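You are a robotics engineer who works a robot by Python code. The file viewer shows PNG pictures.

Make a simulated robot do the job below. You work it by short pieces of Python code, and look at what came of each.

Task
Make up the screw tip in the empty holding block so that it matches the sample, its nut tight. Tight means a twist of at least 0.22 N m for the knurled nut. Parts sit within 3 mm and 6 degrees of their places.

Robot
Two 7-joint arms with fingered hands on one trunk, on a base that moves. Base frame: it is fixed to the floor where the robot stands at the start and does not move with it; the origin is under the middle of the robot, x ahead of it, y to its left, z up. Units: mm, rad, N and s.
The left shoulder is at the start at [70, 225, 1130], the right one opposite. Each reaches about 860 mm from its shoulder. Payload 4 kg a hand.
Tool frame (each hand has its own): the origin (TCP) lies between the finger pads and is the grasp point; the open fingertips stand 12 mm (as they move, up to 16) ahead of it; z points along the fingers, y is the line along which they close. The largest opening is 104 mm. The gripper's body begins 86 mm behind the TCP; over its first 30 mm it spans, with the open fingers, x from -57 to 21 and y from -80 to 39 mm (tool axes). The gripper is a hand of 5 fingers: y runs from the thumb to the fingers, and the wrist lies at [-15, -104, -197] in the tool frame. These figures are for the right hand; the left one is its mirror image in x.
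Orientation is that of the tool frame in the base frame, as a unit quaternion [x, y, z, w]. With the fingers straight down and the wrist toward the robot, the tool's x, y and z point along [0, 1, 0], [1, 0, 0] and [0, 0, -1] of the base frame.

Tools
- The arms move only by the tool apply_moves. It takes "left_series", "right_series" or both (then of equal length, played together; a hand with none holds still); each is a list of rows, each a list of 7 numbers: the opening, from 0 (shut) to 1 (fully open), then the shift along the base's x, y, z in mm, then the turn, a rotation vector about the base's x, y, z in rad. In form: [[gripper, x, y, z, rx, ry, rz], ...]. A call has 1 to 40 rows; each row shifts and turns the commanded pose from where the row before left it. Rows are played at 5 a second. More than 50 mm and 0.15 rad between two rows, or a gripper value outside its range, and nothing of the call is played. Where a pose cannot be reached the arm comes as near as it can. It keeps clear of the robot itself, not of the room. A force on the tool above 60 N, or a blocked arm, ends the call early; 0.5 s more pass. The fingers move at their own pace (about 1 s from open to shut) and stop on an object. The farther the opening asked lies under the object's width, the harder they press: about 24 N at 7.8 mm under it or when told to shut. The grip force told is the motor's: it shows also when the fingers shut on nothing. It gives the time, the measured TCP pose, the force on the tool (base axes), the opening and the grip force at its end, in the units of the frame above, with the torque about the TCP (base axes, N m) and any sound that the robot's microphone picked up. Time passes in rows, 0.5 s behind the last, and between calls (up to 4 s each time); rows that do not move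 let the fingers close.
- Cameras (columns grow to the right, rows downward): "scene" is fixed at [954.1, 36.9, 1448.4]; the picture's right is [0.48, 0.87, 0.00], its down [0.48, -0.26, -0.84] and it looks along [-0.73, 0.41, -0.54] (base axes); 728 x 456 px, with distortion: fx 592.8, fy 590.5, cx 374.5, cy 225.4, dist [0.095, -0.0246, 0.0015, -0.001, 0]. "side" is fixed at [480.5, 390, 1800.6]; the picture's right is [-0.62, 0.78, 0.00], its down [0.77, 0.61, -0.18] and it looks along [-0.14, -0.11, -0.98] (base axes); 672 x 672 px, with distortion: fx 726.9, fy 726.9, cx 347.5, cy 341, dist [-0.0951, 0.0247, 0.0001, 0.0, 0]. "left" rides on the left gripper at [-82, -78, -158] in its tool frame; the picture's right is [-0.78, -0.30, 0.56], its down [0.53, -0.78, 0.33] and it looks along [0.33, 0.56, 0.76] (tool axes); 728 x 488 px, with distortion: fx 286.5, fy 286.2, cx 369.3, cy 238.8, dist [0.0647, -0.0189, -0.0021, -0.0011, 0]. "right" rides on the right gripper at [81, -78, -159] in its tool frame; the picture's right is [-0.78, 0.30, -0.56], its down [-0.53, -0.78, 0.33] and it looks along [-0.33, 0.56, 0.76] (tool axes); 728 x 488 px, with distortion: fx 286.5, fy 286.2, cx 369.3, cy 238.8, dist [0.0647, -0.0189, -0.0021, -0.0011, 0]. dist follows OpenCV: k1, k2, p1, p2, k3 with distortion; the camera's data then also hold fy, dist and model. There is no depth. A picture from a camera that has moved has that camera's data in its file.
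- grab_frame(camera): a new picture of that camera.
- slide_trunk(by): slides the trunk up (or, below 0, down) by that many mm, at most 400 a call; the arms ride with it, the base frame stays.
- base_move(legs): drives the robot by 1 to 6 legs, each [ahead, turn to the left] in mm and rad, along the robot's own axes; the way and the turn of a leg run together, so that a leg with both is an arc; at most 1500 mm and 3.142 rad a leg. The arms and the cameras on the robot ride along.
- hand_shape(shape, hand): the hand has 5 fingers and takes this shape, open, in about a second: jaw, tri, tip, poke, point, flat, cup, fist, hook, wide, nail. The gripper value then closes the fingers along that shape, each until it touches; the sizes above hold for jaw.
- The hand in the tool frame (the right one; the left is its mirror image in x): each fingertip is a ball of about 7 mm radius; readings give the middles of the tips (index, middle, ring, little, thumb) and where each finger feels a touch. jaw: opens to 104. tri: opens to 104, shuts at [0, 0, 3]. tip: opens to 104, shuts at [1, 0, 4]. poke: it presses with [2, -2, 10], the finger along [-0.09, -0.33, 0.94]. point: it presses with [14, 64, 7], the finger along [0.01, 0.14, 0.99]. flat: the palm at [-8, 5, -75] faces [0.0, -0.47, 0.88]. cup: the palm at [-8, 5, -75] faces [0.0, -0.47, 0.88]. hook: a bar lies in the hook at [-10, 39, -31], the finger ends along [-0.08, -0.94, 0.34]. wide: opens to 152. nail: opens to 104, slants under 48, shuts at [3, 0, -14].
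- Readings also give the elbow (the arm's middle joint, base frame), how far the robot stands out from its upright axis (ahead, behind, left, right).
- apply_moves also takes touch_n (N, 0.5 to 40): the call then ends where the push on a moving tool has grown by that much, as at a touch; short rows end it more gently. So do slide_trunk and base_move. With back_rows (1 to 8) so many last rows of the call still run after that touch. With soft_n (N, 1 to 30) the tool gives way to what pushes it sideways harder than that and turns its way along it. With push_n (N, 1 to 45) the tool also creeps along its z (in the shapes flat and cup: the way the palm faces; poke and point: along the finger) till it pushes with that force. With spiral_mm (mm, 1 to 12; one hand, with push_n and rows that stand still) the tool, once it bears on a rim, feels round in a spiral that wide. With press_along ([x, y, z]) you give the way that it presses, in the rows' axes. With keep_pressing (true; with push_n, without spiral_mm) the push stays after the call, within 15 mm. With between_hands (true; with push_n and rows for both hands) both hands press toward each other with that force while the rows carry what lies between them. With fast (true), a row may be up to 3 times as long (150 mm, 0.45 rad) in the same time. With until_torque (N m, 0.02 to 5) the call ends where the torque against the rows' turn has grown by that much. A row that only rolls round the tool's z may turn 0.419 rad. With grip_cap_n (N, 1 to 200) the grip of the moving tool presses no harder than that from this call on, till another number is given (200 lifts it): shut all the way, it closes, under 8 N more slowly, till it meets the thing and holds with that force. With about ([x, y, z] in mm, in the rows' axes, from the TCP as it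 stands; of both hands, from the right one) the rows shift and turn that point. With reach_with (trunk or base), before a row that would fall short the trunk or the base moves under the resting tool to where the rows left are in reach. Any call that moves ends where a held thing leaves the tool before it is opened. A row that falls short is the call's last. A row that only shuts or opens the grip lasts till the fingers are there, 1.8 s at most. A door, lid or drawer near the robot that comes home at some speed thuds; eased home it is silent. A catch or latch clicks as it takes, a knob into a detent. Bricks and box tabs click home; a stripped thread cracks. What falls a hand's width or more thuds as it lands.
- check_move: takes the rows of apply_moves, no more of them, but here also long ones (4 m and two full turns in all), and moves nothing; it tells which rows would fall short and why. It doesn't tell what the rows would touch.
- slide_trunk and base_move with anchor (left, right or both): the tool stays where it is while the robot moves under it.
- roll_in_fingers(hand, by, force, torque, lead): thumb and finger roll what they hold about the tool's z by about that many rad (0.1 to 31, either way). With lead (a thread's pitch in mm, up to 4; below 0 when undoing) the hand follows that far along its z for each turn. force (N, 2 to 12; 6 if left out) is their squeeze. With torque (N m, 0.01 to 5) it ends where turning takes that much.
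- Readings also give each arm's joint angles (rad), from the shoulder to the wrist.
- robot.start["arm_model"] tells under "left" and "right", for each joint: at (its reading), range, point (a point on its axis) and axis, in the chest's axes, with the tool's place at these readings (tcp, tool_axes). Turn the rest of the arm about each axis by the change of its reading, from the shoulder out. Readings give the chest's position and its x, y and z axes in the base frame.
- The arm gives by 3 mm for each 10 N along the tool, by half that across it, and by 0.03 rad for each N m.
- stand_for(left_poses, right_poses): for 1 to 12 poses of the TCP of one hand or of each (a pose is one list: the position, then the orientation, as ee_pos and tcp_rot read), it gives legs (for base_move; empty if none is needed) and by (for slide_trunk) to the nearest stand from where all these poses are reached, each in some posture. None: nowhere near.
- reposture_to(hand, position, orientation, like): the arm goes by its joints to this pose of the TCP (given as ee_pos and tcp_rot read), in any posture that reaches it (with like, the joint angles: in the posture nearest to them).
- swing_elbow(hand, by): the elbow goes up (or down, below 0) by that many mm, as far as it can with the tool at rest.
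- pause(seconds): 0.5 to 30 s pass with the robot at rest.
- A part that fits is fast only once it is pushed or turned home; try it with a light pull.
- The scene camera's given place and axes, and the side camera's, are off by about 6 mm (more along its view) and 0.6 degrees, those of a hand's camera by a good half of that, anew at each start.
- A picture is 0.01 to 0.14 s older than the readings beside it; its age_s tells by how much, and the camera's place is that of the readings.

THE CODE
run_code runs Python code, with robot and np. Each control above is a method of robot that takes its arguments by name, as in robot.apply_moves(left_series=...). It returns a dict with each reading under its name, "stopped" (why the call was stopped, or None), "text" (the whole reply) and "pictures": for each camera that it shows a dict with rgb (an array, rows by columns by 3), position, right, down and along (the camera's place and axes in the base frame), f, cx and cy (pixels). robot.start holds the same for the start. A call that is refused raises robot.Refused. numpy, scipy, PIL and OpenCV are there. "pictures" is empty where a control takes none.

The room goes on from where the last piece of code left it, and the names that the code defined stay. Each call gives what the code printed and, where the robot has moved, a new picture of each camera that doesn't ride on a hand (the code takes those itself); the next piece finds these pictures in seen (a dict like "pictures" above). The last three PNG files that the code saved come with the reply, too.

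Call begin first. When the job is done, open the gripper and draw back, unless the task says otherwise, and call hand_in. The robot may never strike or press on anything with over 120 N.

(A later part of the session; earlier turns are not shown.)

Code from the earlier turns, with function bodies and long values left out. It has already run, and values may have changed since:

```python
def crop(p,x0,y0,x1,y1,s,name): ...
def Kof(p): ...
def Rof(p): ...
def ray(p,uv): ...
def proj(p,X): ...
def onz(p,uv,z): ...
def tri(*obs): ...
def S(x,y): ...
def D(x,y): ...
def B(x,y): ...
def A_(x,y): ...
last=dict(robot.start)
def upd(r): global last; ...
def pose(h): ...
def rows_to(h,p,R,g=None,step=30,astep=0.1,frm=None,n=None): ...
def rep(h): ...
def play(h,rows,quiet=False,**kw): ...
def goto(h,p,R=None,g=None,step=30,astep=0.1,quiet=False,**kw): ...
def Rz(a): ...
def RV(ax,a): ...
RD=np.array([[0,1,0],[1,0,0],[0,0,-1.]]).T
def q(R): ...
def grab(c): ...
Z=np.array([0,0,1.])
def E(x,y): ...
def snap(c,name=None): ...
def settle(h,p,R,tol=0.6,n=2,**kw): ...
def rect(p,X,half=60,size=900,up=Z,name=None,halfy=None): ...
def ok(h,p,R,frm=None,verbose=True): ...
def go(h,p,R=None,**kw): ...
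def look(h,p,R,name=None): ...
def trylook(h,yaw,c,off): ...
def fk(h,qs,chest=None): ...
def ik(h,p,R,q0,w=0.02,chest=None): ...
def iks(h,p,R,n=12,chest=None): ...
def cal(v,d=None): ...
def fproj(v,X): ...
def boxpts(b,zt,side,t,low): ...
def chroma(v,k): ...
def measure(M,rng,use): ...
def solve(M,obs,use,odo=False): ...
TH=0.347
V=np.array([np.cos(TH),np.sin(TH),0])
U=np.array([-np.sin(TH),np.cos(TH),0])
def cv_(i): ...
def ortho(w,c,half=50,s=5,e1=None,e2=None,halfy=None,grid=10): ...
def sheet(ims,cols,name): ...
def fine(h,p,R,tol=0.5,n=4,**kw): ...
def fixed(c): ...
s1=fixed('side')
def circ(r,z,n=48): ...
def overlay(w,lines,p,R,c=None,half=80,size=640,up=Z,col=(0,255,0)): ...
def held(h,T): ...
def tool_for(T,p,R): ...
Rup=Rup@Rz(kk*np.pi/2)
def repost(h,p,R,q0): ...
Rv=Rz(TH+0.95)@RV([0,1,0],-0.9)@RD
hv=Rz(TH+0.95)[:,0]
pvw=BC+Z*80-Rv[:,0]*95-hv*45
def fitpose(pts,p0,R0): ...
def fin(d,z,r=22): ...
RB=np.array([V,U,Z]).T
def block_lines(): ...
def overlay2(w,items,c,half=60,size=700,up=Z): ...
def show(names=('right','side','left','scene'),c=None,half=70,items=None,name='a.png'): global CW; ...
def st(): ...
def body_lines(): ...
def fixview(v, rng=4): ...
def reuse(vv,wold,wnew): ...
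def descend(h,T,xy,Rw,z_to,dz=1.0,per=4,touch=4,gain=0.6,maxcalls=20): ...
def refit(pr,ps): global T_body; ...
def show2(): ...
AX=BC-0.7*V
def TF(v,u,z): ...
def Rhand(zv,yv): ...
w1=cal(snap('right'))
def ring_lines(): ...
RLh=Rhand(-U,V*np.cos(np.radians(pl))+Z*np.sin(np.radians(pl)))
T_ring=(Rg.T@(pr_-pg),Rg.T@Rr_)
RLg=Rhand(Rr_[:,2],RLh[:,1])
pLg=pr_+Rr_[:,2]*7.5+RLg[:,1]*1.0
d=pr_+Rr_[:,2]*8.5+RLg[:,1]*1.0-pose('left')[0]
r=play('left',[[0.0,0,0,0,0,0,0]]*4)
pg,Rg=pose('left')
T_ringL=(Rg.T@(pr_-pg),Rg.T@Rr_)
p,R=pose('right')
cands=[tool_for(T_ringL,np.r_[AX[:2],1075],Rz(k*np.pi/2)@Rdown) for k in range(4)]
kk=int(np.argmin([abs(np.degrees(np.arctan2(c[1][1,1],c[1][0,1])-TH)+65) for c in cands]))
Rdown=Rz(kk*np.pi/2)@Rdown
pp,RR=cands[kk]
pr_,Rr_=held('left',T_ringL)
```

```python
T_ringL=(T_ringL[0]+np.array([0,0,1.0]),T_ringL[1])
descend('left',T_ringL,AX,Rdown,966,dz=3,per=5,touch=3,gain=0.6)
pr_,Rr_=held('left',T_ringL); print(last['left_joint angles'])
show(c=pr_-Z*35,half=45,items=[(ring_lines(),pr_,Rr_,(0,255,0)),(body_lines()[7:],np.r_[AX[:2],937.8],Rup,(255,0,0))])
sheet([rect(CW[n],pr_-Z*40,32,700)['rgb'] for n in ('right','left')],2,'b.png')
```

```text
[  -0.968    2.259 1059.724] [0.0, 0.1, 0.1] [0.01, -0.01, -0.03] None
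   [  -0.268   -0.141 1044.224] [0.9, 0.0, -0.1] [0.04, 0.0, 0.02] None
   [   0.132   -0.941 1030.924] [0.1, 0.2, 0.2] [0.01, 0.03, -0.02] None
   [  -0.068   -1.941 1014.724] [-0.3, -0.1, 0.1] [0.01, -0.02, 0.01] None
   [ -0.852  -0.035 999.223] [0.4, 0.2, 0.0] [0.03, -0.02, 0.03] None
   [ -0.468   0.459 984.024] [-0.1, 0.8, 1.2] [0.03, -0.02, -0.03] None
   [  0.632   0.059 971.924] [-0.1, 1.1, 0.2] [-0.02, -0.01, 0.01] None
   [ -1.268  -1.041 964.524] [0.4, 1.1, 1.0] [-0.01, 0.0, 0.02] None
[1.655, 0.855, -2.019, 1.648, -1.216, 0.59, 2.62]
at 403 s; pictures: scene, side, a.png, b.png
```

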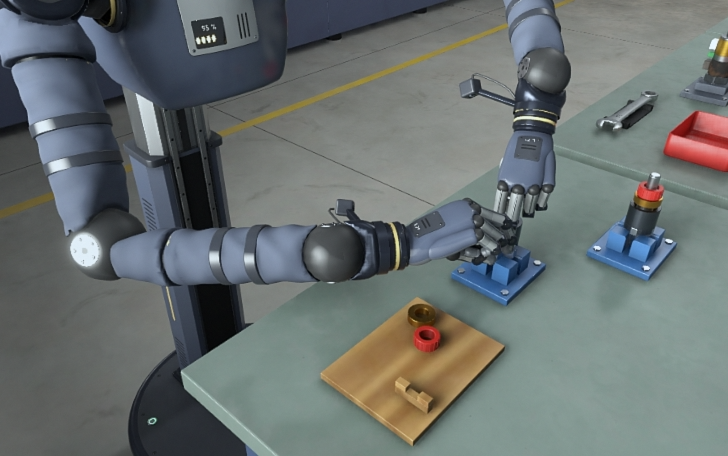

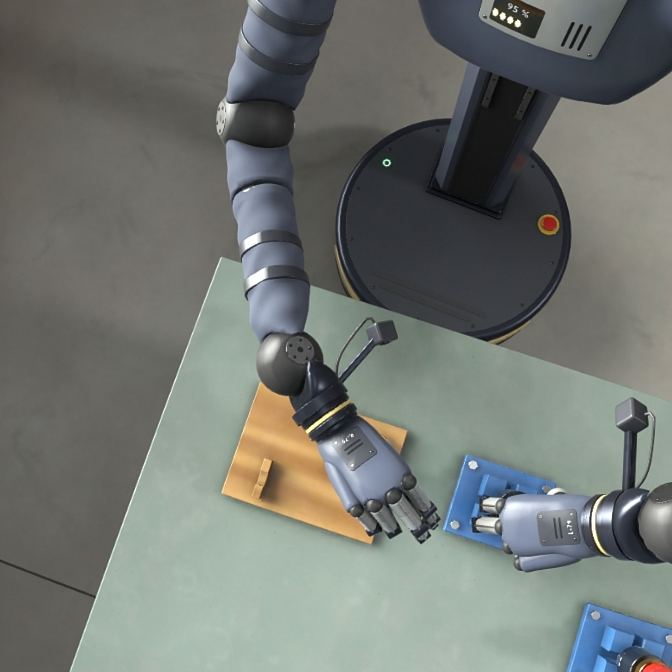

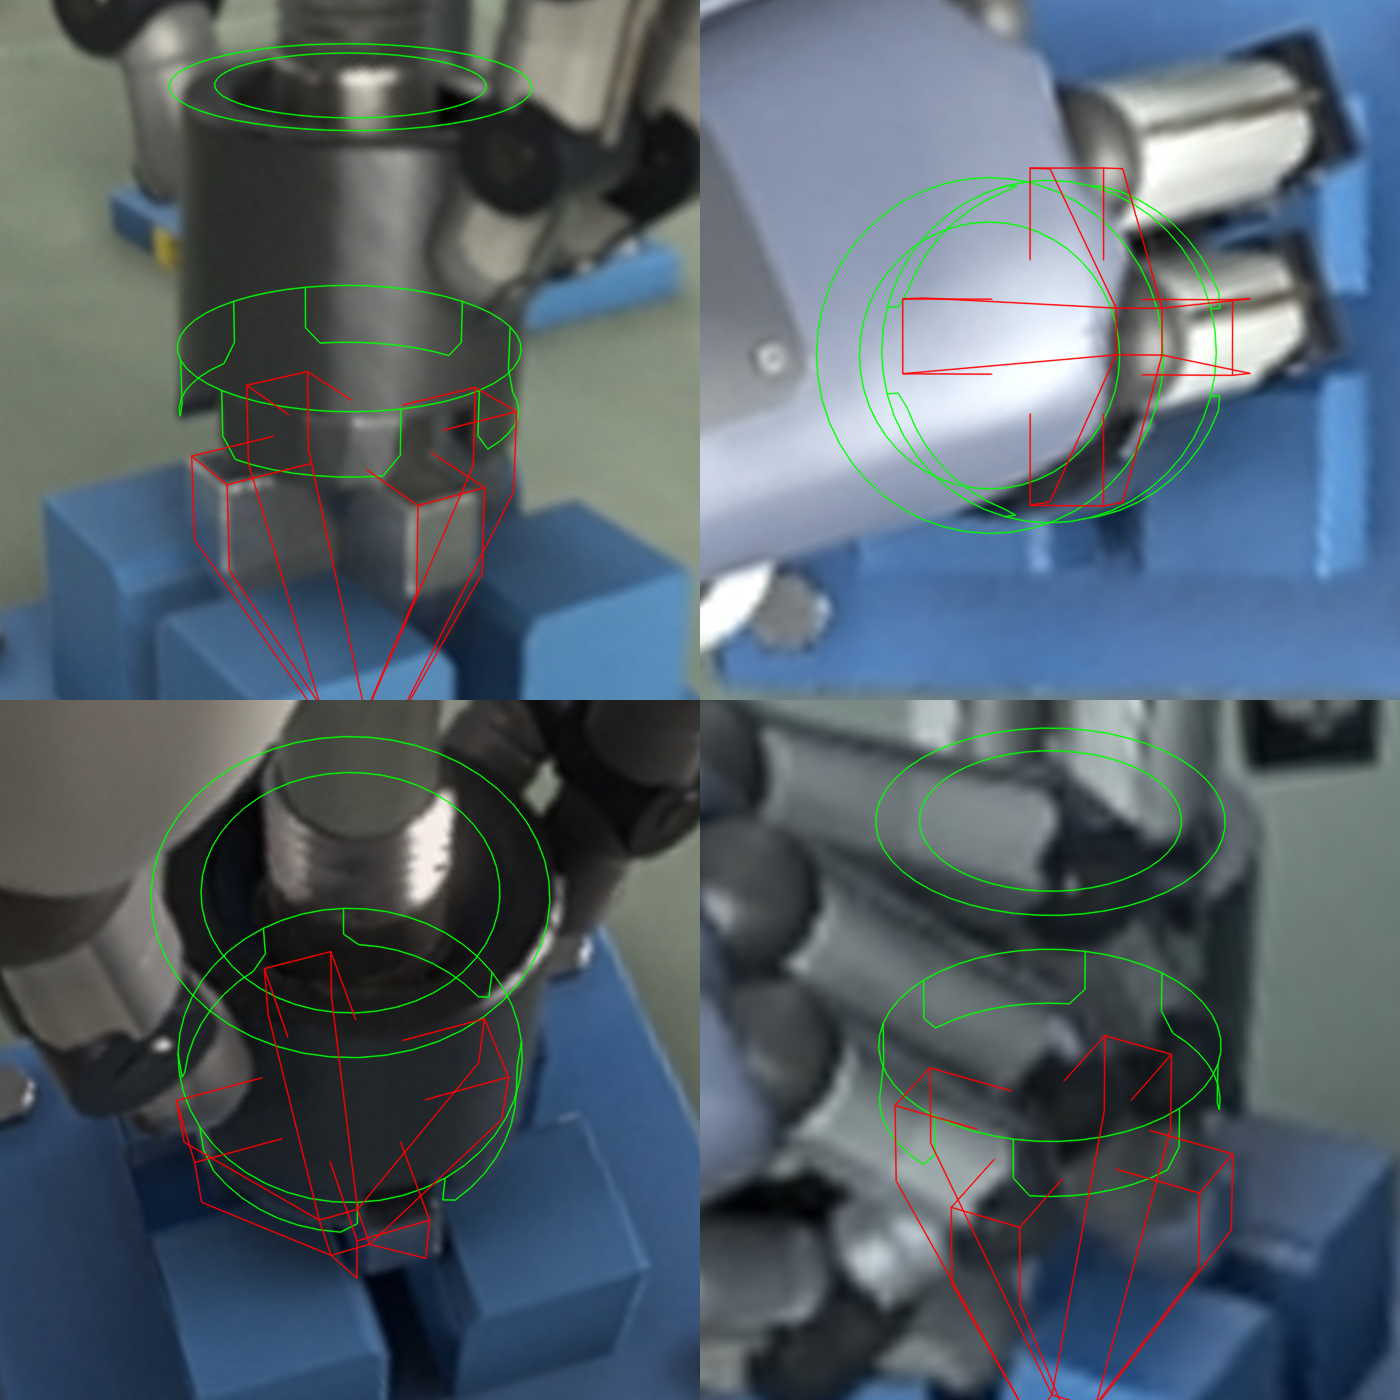

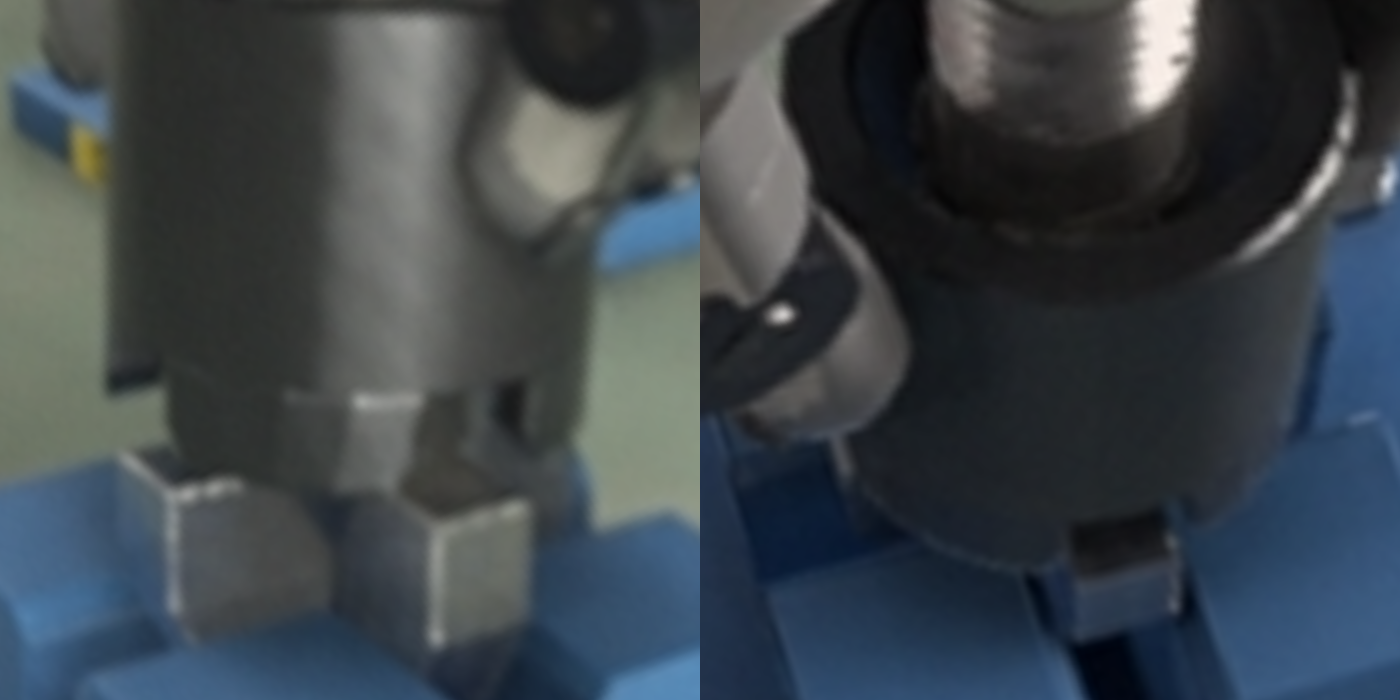

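```python
descend('left',T_ringL,AX,Rdown,948,dz=1,per=3,touch=3,gain=0.5)
upd(robot.pause(seconds=1)); rep('left'); print(last['left_mean force'],last['left_touch'])
pr_,Rr_=held('left',T_ringL)
CW={n:cal(snap(n)) for n in ('right','left')}
sheet([rect(CW[n],np.r_[AX[:2],925],32,700)['rgb'] for n in ('right','left')],2,'b.png')
```

```text
[ -1.068   1.059 960.624] [0.0, -0.8, 0.2] [-0.03, 0.03, 0.02] None
   [  0.164   1.17  958.022] [0.1, -1.3, -0.9] [0.0, 0.03, -0.02] None
   [  1.582  -0.407 954.524] [-0.6, 0.1, -0.2] [0.03, 0.04, -0.01] None
   [  1.682  -0.407 953.224] [-1.0, -0.2, -0.1] [0.0, 0.04, -0.01] None
   [ -0.625  -0.992 951.224] [0.2, -0.3, 0.7] [0.0, -0.07, 0.04] STOP
left pos [401.3 565.6 942.7] z [ 0.005 -0.002 -1.   ] y [ 0.703 -0.711  0.005] F [0.6, 0.3, 1.1] T [0.0, -0.05, 0.03] w 32.4 gf 24.0 stopped None
[0.79, -0.13, 1.23] [[-8.4, 21.0, 3.9], [6.8, 20.9, 3.9], None, None, [-0.7, -21.5, 3.0]]
at 410 s; pictures: scene, side, b.png
```

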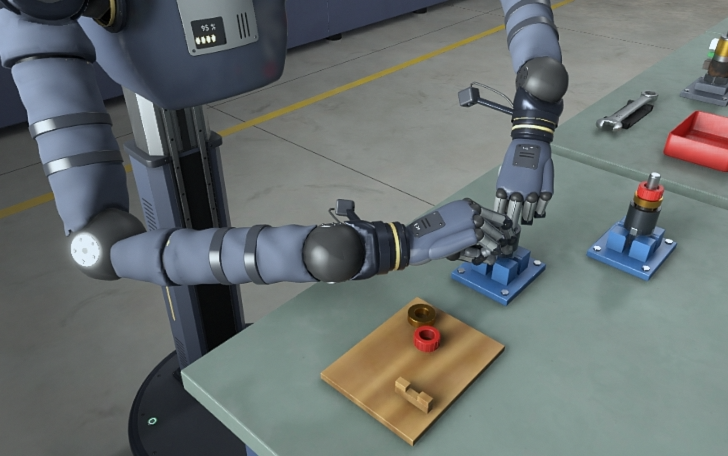

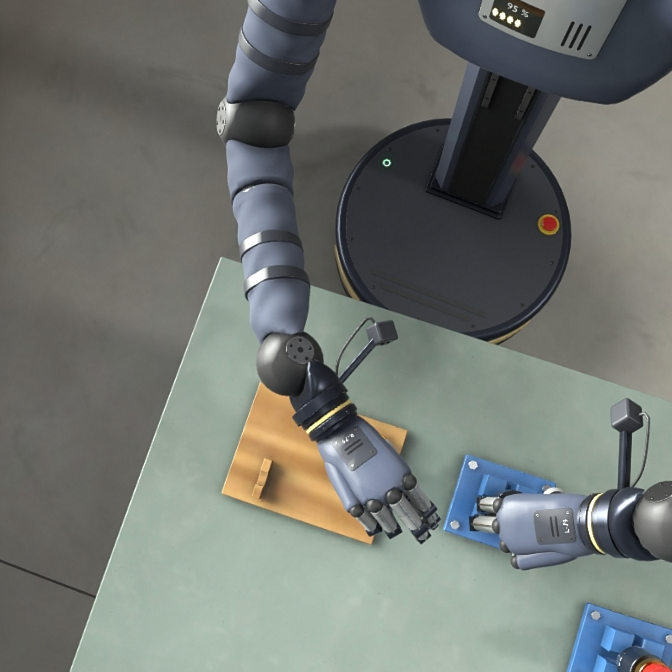

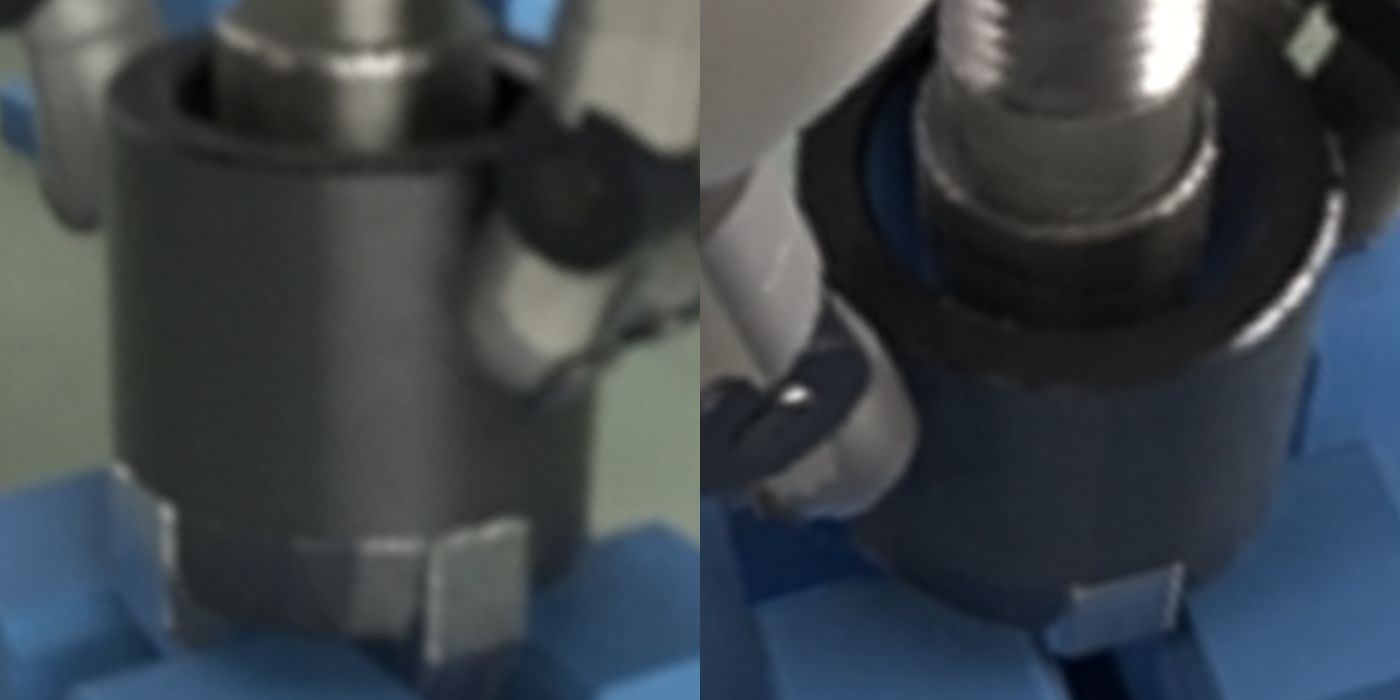

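```python
play('left',[[0.45,0,0,0,0,0,0]]*2+[[0.62,0,0,0,0,0,0]]*3)
p,R=pose('left'); goto('left',p+Z*85,R,step=6,touch_n=4)
go('left',p+Z*130,R)
w=cal(snap('right')); rect(w,np.r_[AX[:2],955],70,900,name='b.png')
p,R=pose('right'); go('right',p-hv*130+Z*100,R); go('right',TF(130,-20,1130),Rz(TH+0.4)@RD)
BRS=np.array([502.3,349.2,882.])+U*63.5-V*39.7
go('left',BRS+U*70+V*45+Z*140,Rz(TH-0.3)@RD); print(last['left_joint angles'])
go('left',BRS+U*70+V*35+Z*80,Rz(TH-0.3)@RD); upd(robot.pause(seconds=0.5)); print(last['left_joint angles'])
w1=cal(snap('left')); s1=fixed('side')
sheet([ortho(w,BRS,55,6,grid=5) for w in (w1,s1,cv_(2),cv_(11))],2,'a.png')
```

```text
left pos [401.1 565.6 942.4] z [ 0.001  0.003 -1.   ] y [ 0.703 -0.711 -0.001] F [0.3, -0.1, 0.0] T [0.02, 0.04, 0.0] w 64.2 gf 0.1 stopped None
left pos [ 400.6  568.2 1028.4] z [ 0.001  0.003 -1.   ] y [ 0.703 -0.711 -0.001] F [-0.3, -0.2, -0.3] T [-0.02, 0.0, 0.01] w 64.2 gf 0.0 stopped None
left pos [ 402.6  563.9 1074.1] z [ 0.001  0.003 -1.   ] y [ 0.703 -0.711 -0.001] F [0.0, 0.3, 0.0] T [0.01, 0.01, 0.02] w 64.2 gf 0.1 stopped None
right pos [ 441.8  359.9 1083.4] z [ 0.211  0.755 -0.621] y [0.164 0.599 0.784] F [0.5, 0.6, 0.6] T [-0.02, 0.01, 0.03] w 12.4 gf 0.1 stopped None
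right pos [ 496.3  109.7 1129.4] z [-0.002 -0.004 -1.   ] y [ 0.736  0.677 -0.004] F [-0.6, -0.2, -0.6] T [0.03, 0.01, 0.0] w 12.4 gf 0.1 stopped None
NOT OK left hand would fall short: row 4, 5 (row 4: joint 5, 7 at its end (1 is at the shoulder); short by 10.0 mm and 0.07 rad; another posture of the arm reaches the last pose; with reach_with the robot looks for a place from which the rows are in reach)
Traceback (most recent call last):
  File "code54", line 8, in <module>
    go('left',BRS+U*70+V*45+Z*140,Rz(TH-0.3)@RD); print(last['left_joint angles'])
    ~~^^^^^^^^^^^^^^^^^^^^^^^^^^^^^^^^^^^^^^^^^^
  File "code12", line 9, in go
    if not ok(h,p,R): raise RuntimeError('unreachable')
                      ^^^^^^^^^^^^^^^^^^^^^^^^^^^^^^^^^
RuntimeError: unreachable
at 422 s; pictures: scene, side, b.png
```

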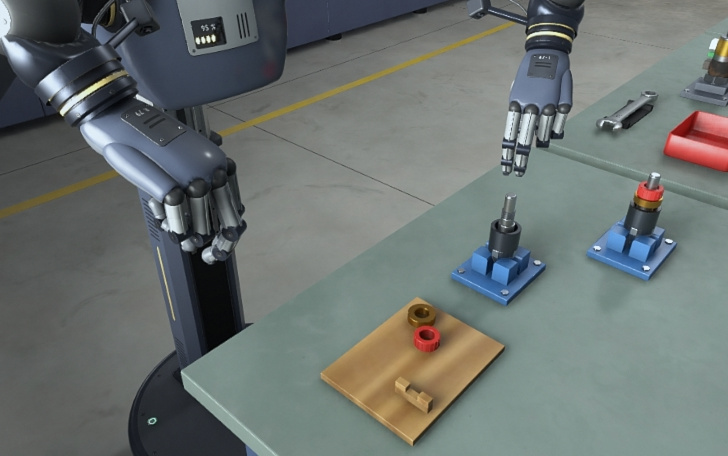

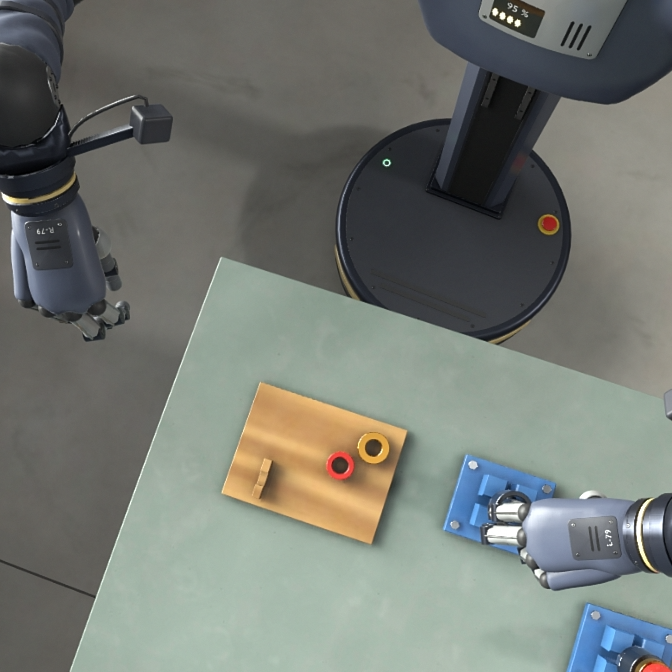

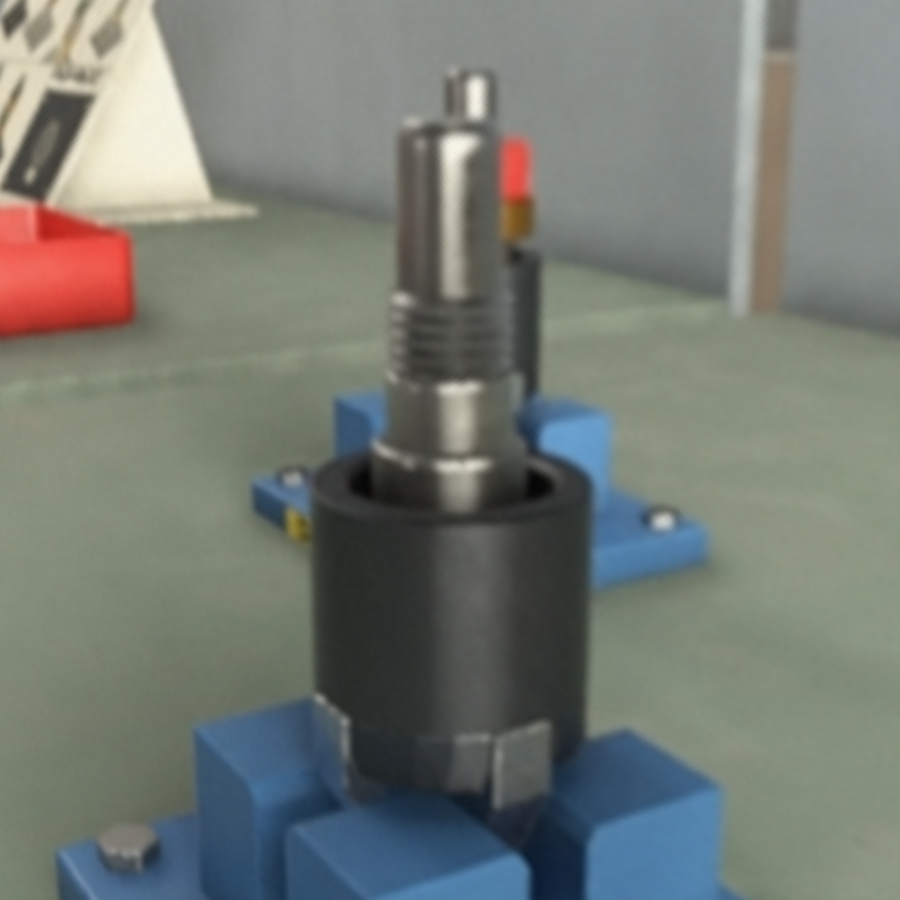

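```python
p,R=pose('left'); go('left',[440,540,1200],R)
repost('left',[450,520,1200],Rz(TH-0.5)@RD,[1.8,0.6,-1.7,1.7,1.5,-1.3,0.2])
go('left',BRS+U*60+V*45+Z*170,Rz(TH-0.3)@RD); print(last['left_joint angles'])
go('left',BRS+U*55+V*45+Z*80,Rz(TH-0.3)@RD); upd(robot.pause(seconds=0.5)); print(last['left_joint angles'])
w1=cal(snap('left')); s1=fixed('side')
sheet([ortho(w,BRS,55,6,grid=5) for w in (w1,s1,cv_(2),cv_(11))],2,'a.png')
```

```text
left pos [ 438.2  539.  1194.7] z [-0.001  0.002 -1.   ] y [ 0.703 -0.711 -0.002] F [0.1, -0.1, -0.3] T [0.0, 0.0, 0.0] w 64.2 gf 0.1 stopped None
ik [ 1.785  0.707 -1.449  1.696  1.415 -1.264  0.597] 0.0 0.74
left pos [ 449.8  519.3 1199.6] z [-0.    -0.003 -1.   ] y [ 0.988 -0.152  0.   ] F [0.1, -0.1, -0.2] T [0.01, 0.01, 0.0] w 64.3 gf 0.1 stopped None
[1.819, 0.707, -1.484, 1.689, 1.44, -1.244, 0.595] [108.4, 737.2, 1326.3]
left pos [ 465.6  467.9 1051.5] z [-0.001  0.001 -1.   ] y [ 0.999  0.048 -0.001] F [-1.1, -0.7, -0.2] T [0.01, -0.03, -0.02] w 64.3 gf 0.1 stopped None
[1.583, 0.564, -1.63, 1.758, 1.009, -1.175, 1.086]
left pos [468.4 460.  962.2] z [ 0.001  0.001 -1.   ] y [0.999 0.048 0.001] F [0.5, 0.2, -0.6] T [0.02, 0.02, -0.01] w 64.3 gf 0.1 stopped None
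[1.447, 0.525, -1.71, 1.709, 0.833, -1.066, 1.176]
at 431 s; pictures: scene, side, a.png
```

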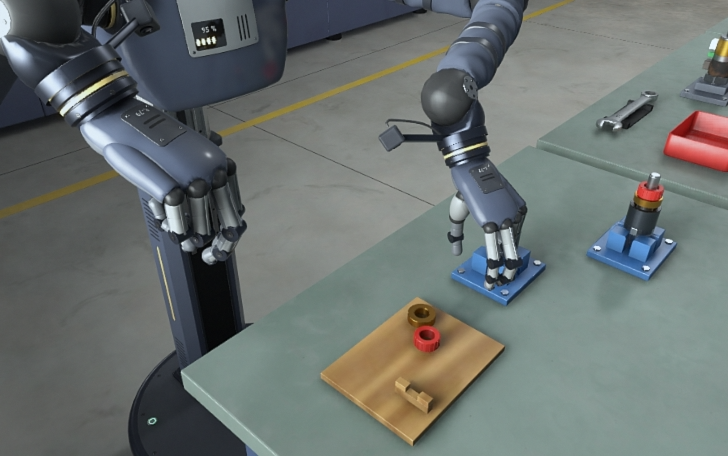

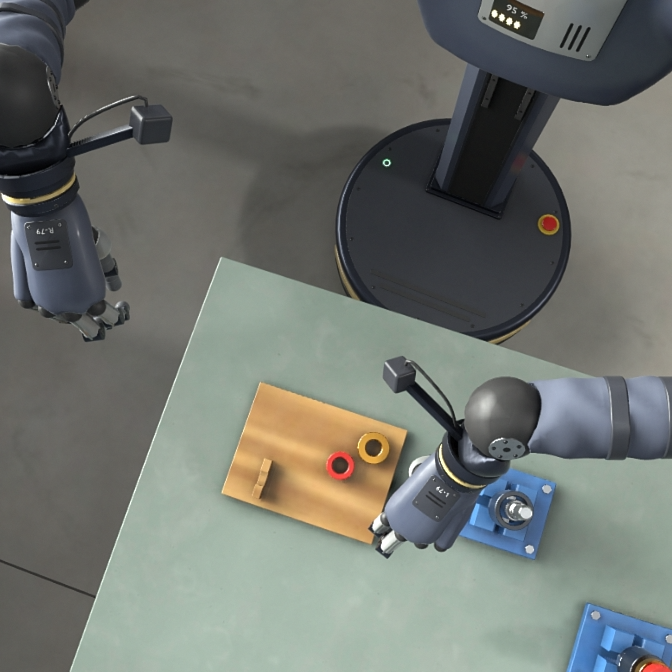

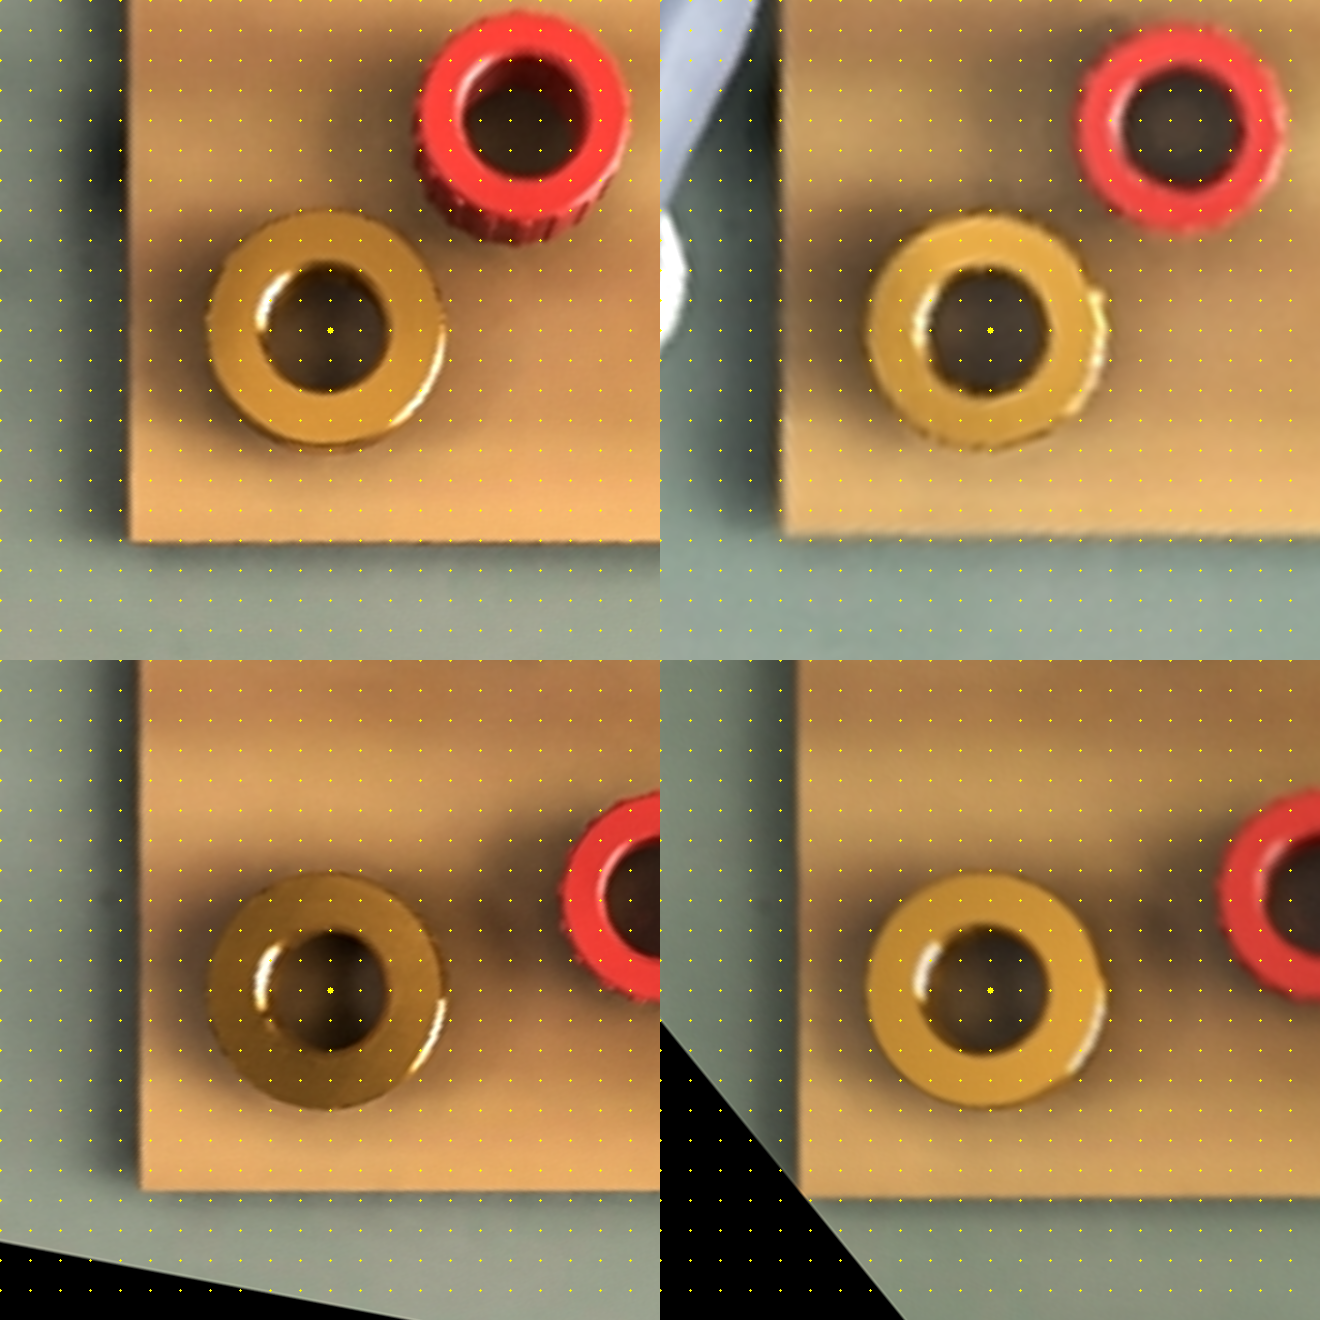

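```python
BP=np.r_[BRS[:2],870.2]+0.7*U+0.2*V
Rk=Rz(TH+0.45)@RD
go('left',BP+Z*70+Rk[:,1]*1.0,Rk,g=0.55,step=15); print(last['left_joint angles'])
go('left',BP+Z*32+Rk[:,1]*1.0,Rk,step=8); fine('left',BP+Z*30+Rk[:,1]*1.0,Rk,n=2,tol=0.8)
T0=(np.array([0,-1.0,0]),np.eye(3))
descend('left',T0,BP,Rk,879.0,dz=1.5,per=4,touch=2.5,gain=0.5)
print(last['left_fingertips'])
w1=cal(snap('left')); rect(w1,BP+Z*10,50,700,name='a.png');
```

```text
left pos [441.6 398.  942. ] z [-0.005  0.004 -1.   ] y [ 0.698  0.716 -0.   ] F [0.2, -0.1, -1.1] T [-0.01, 0.01, 0.02] w 56.3 gf 0.1 stopped None
[1.325, 0.192, -1.649, 1.597, 0.726, -1.696, 1.934]
left pos [446.7 397.8 900.8] z [ 0.003 -0.003 -1.   ] y [ 0.701  0.713 -0.   ] F [0.9, -0.9, 0.2] T [0.01, -0.02, 0.01] w 56.3 gf 0.1 stopped None
left pos [443.3 397.1 900.4] z [-0.006  0.    -1.   ] y [ 0.7    0.714 -0.004] F [0.7, 0.4, 0.3] T [0.04, 0.02, 0.0] w 56.3 gf 0.1 stopped None
   [ -1.515   0.34  895.803] [0.1, -0.5, 0.2] [0.02, -0.04, 0.02] None
   [  2.08    1.244 888.205] [0.5, 0.7, 0.3] [0.01, -0.04, -0.01] None
   [  1.48    0.244 881.905] [-0.2, -0.2, 0.1] [-0.02, 0.0, -0.05] None
   [  0.38   -0.856 880.603] [1.4, 0.3, 0.0] [0.0, -0.02, 0.03] STOP
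[[-8.7, 36.2, 4.0], [8.8, 36.1, 4.4], [25.8, -7.3, -54.8], [37.4, -8.7, -62.0], [-0.2, -35.6, 3.0]]
at 440 s; pictures: scene, side, a.png
```

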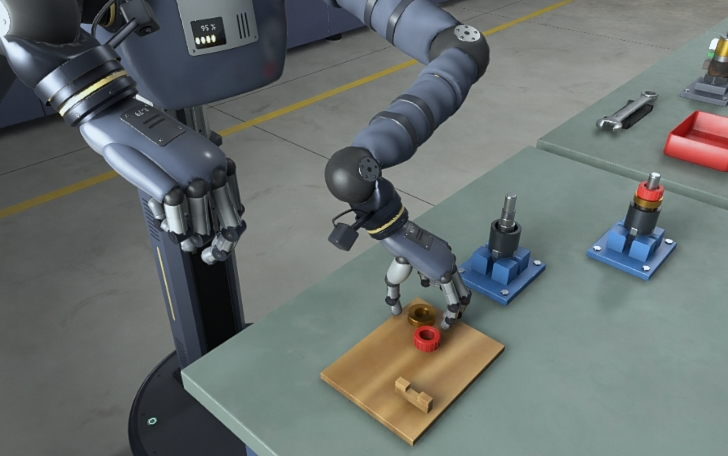

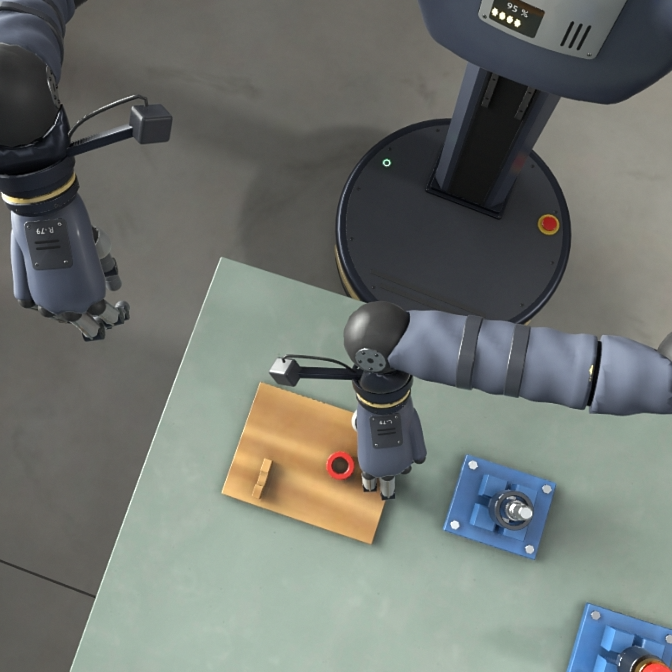

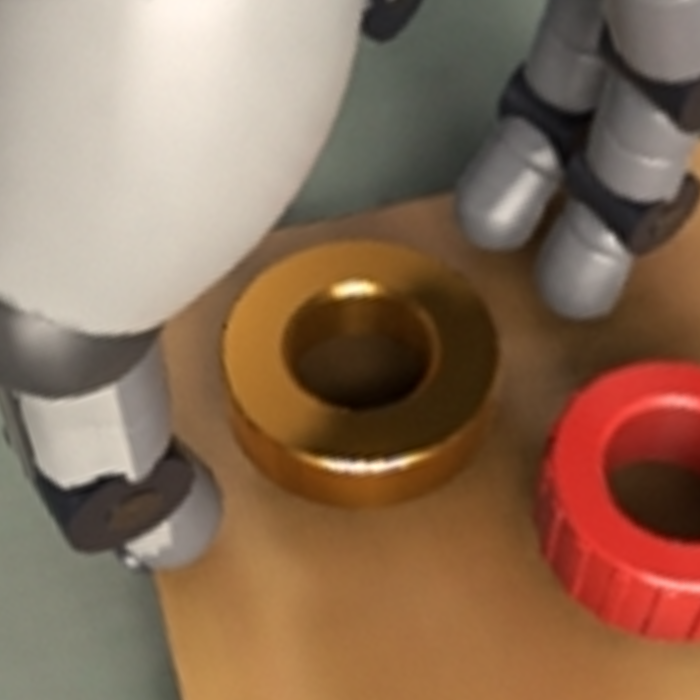

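```python
play('left',[[0.55,0.3,0.6,1.0,0,0,0],[0.45,0,0,0,0,0,0],[0.45,0,0,0,0,0,0]])
r=play('left',[[0.0,0,0,0,0,0,0]]*4); print(r['left_fingertips'],r.get('left_touch'))
def brass_lines(): return [circ(20,0),circ(20,12),circ(10.5,12),circ(10.5,0)]
pg,Rg=pose('left'); T_br=(Rg.T@(BP-pg),Rg.T@np.eye(3)); print(T_br[0])
i0=overlay2(cal(snap('left')),[(brass_lines(),BP,np.eye(3),(0,255,0))],BP+Z*6,35)
play('left',[[0,0,0,3,0,0,0]]*4+[[0,0,0,10,0,0,0]]*6); upd(robot.pause(seconds=1)); print(last.get('left_touch'),last['left_mean force'])
pr_,Rr_=held('left',T_br)
i1=overlay2(cal(snap('left')),[(brass_lines(),pr_,Rr_,(0,255,0))],pr_+Z*6,35)
sheet([i0,i1],2,'a.png')
```

```text
left pos [443.7 396.8 883.7] z [-0.005 -0.002 -1.   ] y [ 0.698  0.716 -0.005] F [0.7, -1.0, 0.1] T [0.02, -0.03, 0.03] w 45.3 gf 0.0 stopped None
left pos [443.7 396.8 883.7] z [-0.005 -0.002 -1.   ] y [ 0.698  0.716 -0.005] F [1.0, 1.0, 1.1] T [0.0, -0.02, 0.0] w 27.9 gf 24.8 stopped None
[[-10.1, 22.8, 4.1], [7.7, 22.6, 4.0], [23.5, -7.3, -62.8], [35.2, -6.6, -68.0], [1.4, -24.0, 2.8]] [[-9.1, 18.6, 4.5], [6.8, 17.8, 4.4], None, None, [-0.5, -19.3, 4.4]]
[-0.219 -0.666 13.503]
left pos [445.  395.7 955. ] z [-0.005 -0.002 -1.   ] y [ 0.698  0.716 -0.005] F [0.3, -0.2, -0.6] T [0.03, -0.01, 0.0] w 28.7 gf 23.6 stopped None
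[[-8.1, 18.5, 3.3], [7.6, 18.5, 4.3], None, None, [-1.2, -19.0, 3.1]] [0.02, -0.1, -0.81]
at 447 s; pictures: scene, side, a.png
```

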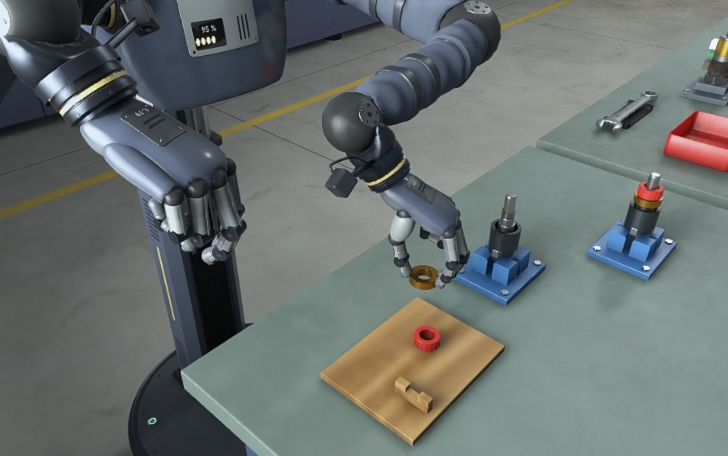

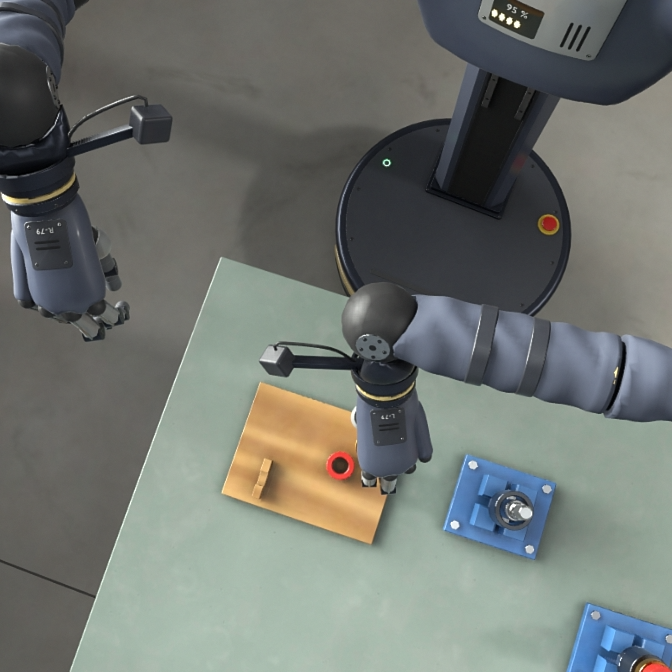

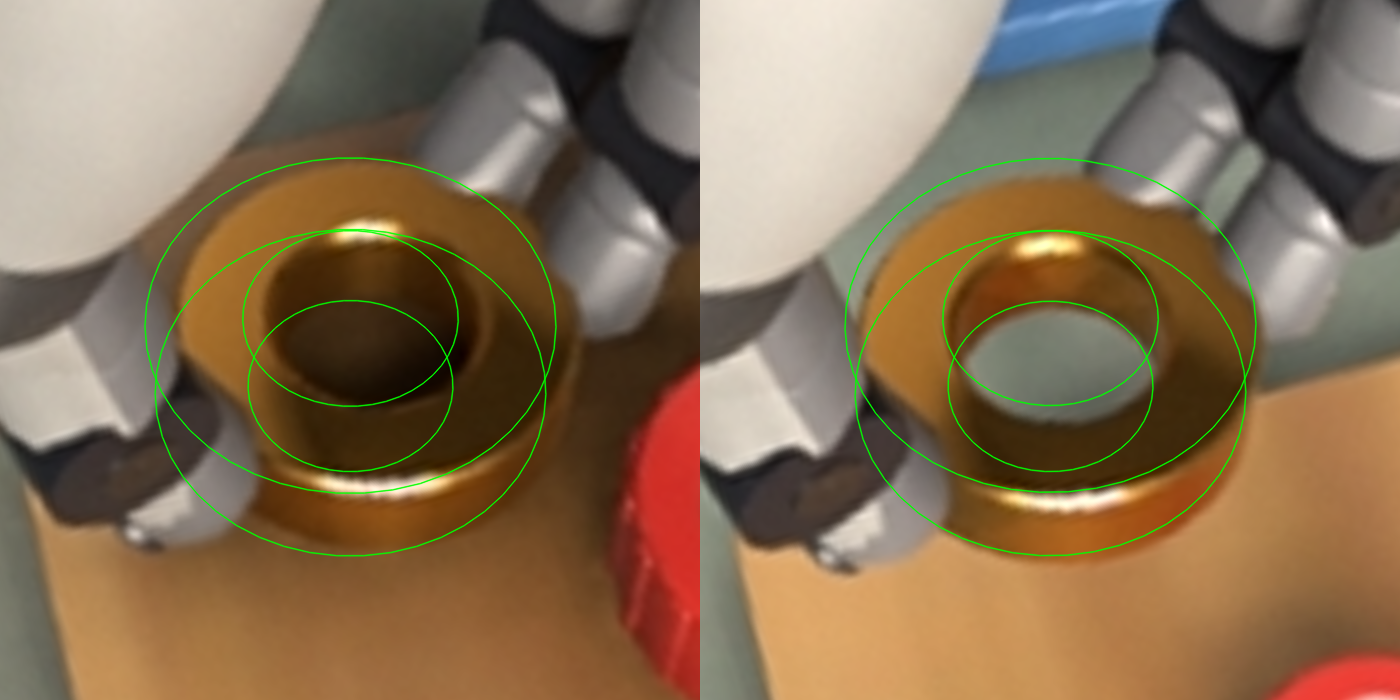

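```python
T0=(np.array([0,-0.7,0]),np.eye(3))
BP2=BP.copy()
descend('left',T0,BP2,Rk,892,dz=5,per=6,touch=3,gain=0.5)
descend('left',T0,BP2,Rk,882,dz=1,per=4,touch=2.5,gain=0.3)
play('left',[[0.42,0,0,0,0,0,0]]*2+[[0.52,0,0,0,0,0,0]]*3)
r=play('left',[[0.52,0,0,-0.7,0,0,0]]*7,touch_n=2.5); upd(robot.pause(seconds=0.5)); rep('left'); print(last['left_mean force'])
i0=overlay2(cal(snap('left')),[(brass_lines(),BP,np.eye(3),(0,255,0))],BP+Z*6,35)
sheet([i0],1,'a.png')
```

```text
[ -1.01    1.059 925.704] [1.0, 0.1, -1.1] [0.01, 0.0, -0.01] None
   [ -0.31   -1.441 893.104] [0.6, 0.4, -0.3] [0.0, -0.01, 0.01] None
   [  0.69    0.359 889.704] [-0.6, 0.2, -1.2] [0.03, 0.01, 0.0] None
   [ -0.31    1.359 885.004] [0.3, -0.2, 0.0] [0.02, -0.03, -0.01] None
   [ -0.21   -0.341 882.204] [-0.8, 0.2, -0.9] [0.01, -0.01, 0.01] None
left pos [443.9 396.3 882.2] z [-0.005 -0.002 -1.   ] y [ 0.698  0.716 -0.005] F [0.5, 0.4, 0.5] T [-0.05, -0.01, 0.01] w 55.3 gf 0.0 stopped None
left pos [443.2 396.5 882. ] z [-0.003 -0.003 -1.   ] y [ 0.698  0.716 -0.004] F [-0.1, -0.1, -0.3] T [-0.01, -0.06, -0.02] w 54.6 gf 0.0 stopped stopped in row 5 (left hand): the force on the tool changed by as much as was asked; the commanded pose now lies on the row's line, as far along as the tool got
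left pos [442.4 398.  881.7] z [-0.005 -0.002 -1.   ] y [ 0.698  0.716 -0.005] F [0.0, 0.7, -0.3] T [0.03, -0.05, 0.01] w 54.3 gf 0.0 stopped None
[-0.1, 0.05, 0.68]
at 457 s; pictures: scene, side, a.png
```

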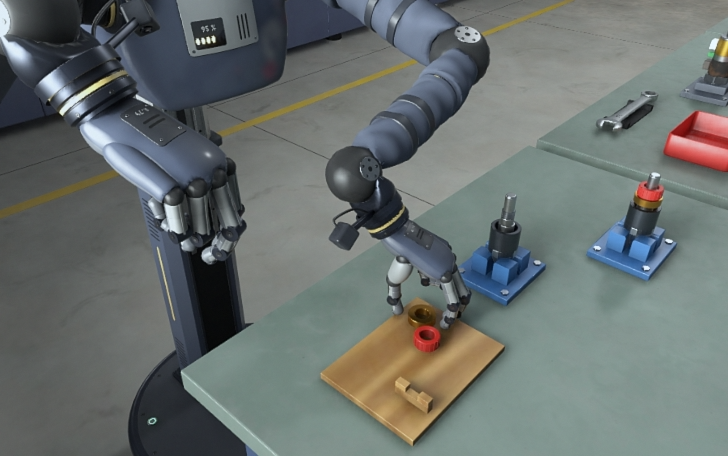

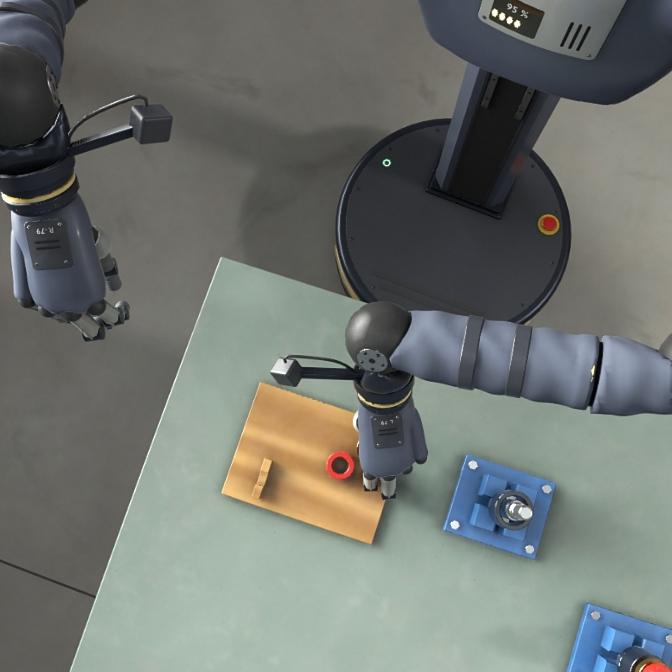

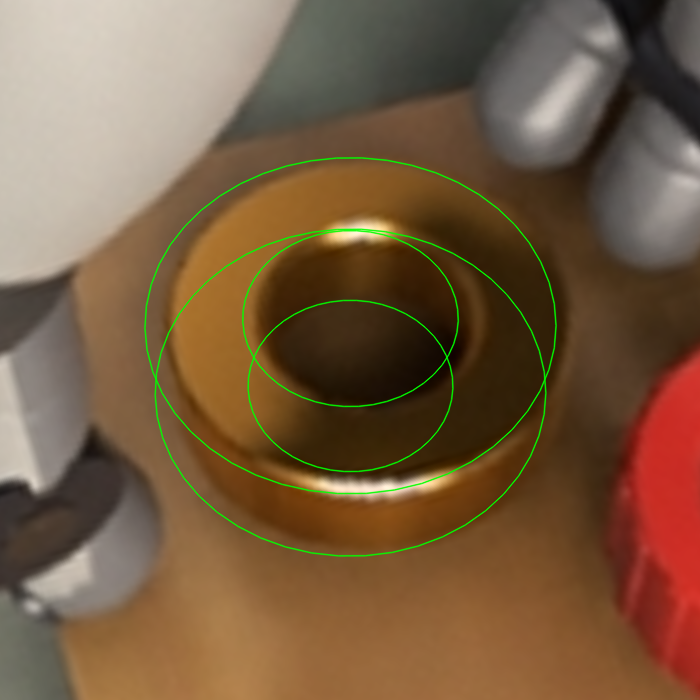

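```python
play('left',[[0.45,0,0,0,0,0,0]]*2)
r=play('left',[[0.0,0,0,0,0,0,0]]*4); print(r['left_fingertips'],r.get('left_touch'))
pg,Rg=pose('left'); T_br=(np.array([0,-0.7,pg[2]-870.2]),Rg.T@np.eye(3)); print(T_br[0])
play('left',[[0,0,0,3,0,0,0]]*4+[[0,0,0,12,0,0,0]]*13); upd(robot.pause(seconds=0.5)); print(last.get('left_touch'),last['left_mean force'])
Rp2=Rz(TH-0.5)@RD
Rw=Rp2@T_br[1]
pp,RR=tool_for(T_br,np.r_[AX[:2],1040],Rw)
go('left',pp,RR,step=15,astep=0.08); print(last['left_joint angles'])
go('right',pvw+Z*80-hv*120,Rv,g=0.1)
go('right',pvw-hv*15,Rv,step=20); upd(robot.pause(seconds=1))
pr_,Rr_=held('left',T_br)
show(c=pr_-Z*12,half=40,items=[(brass_lines(),pr_,Rr_,(0,255,0)),(body_lines()[:7],np.r_[AX[:2],937.8],Rup,(255,0,0))])
rect(CW['right'],pr_+Z*5,30,800,name='b.png');
```

```text
left pos [442.6 397.7 881.8] z [-0.005 -0.002 -1.   ] y [ 0.698  0.716 -0.005] F [0.4, -0.2, 0.3] T [-0.01, -0.01, 0.02] w 47.3 gf 0.1 stopped stopped in row 2 (left hand): the held thing left the tool; the commanded pose is now the measured one
left pos [442.7 397.6 881.8] z [-0.003 -0.003 -1.   ] y [ 0.698  0.716 -0.004] F [1.0, -0.4, -0.6] T [-0.01, 0.02, 0.01] w 32.8 gf 17.1 stopped None
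[[-9.1, 23.8, 3.8], [8.8, 23.0, 2.6], [25.0, -8.0, -62.0], [35.5, -7.0, -67.9], [-0.4, -22.6, 2.6]] [[-8.5, 18.7, 4.2], [8.5, 17.7, 3.2], None, None, [-1.7, -18.5, 2.4]]
[ 0.  -0.7 11.6]
left pos [ 442.1  396.2 1049.6] z [-0.005 -0.002 -1.   ] y [ 0.698  0.716 -0.005] F [-0.1, 0.1, -1.3] T [-0.03, 0.0, -0.03] w 30.6 gf 23.8 stopped None
[[-9.0, 18.6, 4.3], [7.8, 17.2, 3.3], None, None, [-1.0, -18.4, 2.5]] [-0.57, -0.08, -0.63]
left pos [ 404.   566.3 1051. ] z [ 0.004 -0.005 -1.   ] y [ 0.988 -0.155  0.005] F [0.3, -0.4, -0.2] T [0.01, 0.03, 0.02] w 30.6 gf 24.3 stopped None
[1.538, 0.946, -1.559, 1.92, 1.18, -1.016, 0.641]
right pos [ 450.7  381.1 1060.2] z [ 0.218  0.754 -0.62 ] y [0.168 0.597 0.784] F [1.3, -0.5, -0.4] T [0.01, -0.02, -0.01] w 12.4 gf 0.1 stopped None
right pos [476.7 484.2 985.3] z [ 0.208  0.758 -0.618] y [0.161 0.597 0.786] F [-0.1, 0.2, 0.5] T [0.02, 0.01, 0.01] w 12.4 gf 0.1 stopped None
at 474 s; pictures: scene, side, a.png, b.png
```

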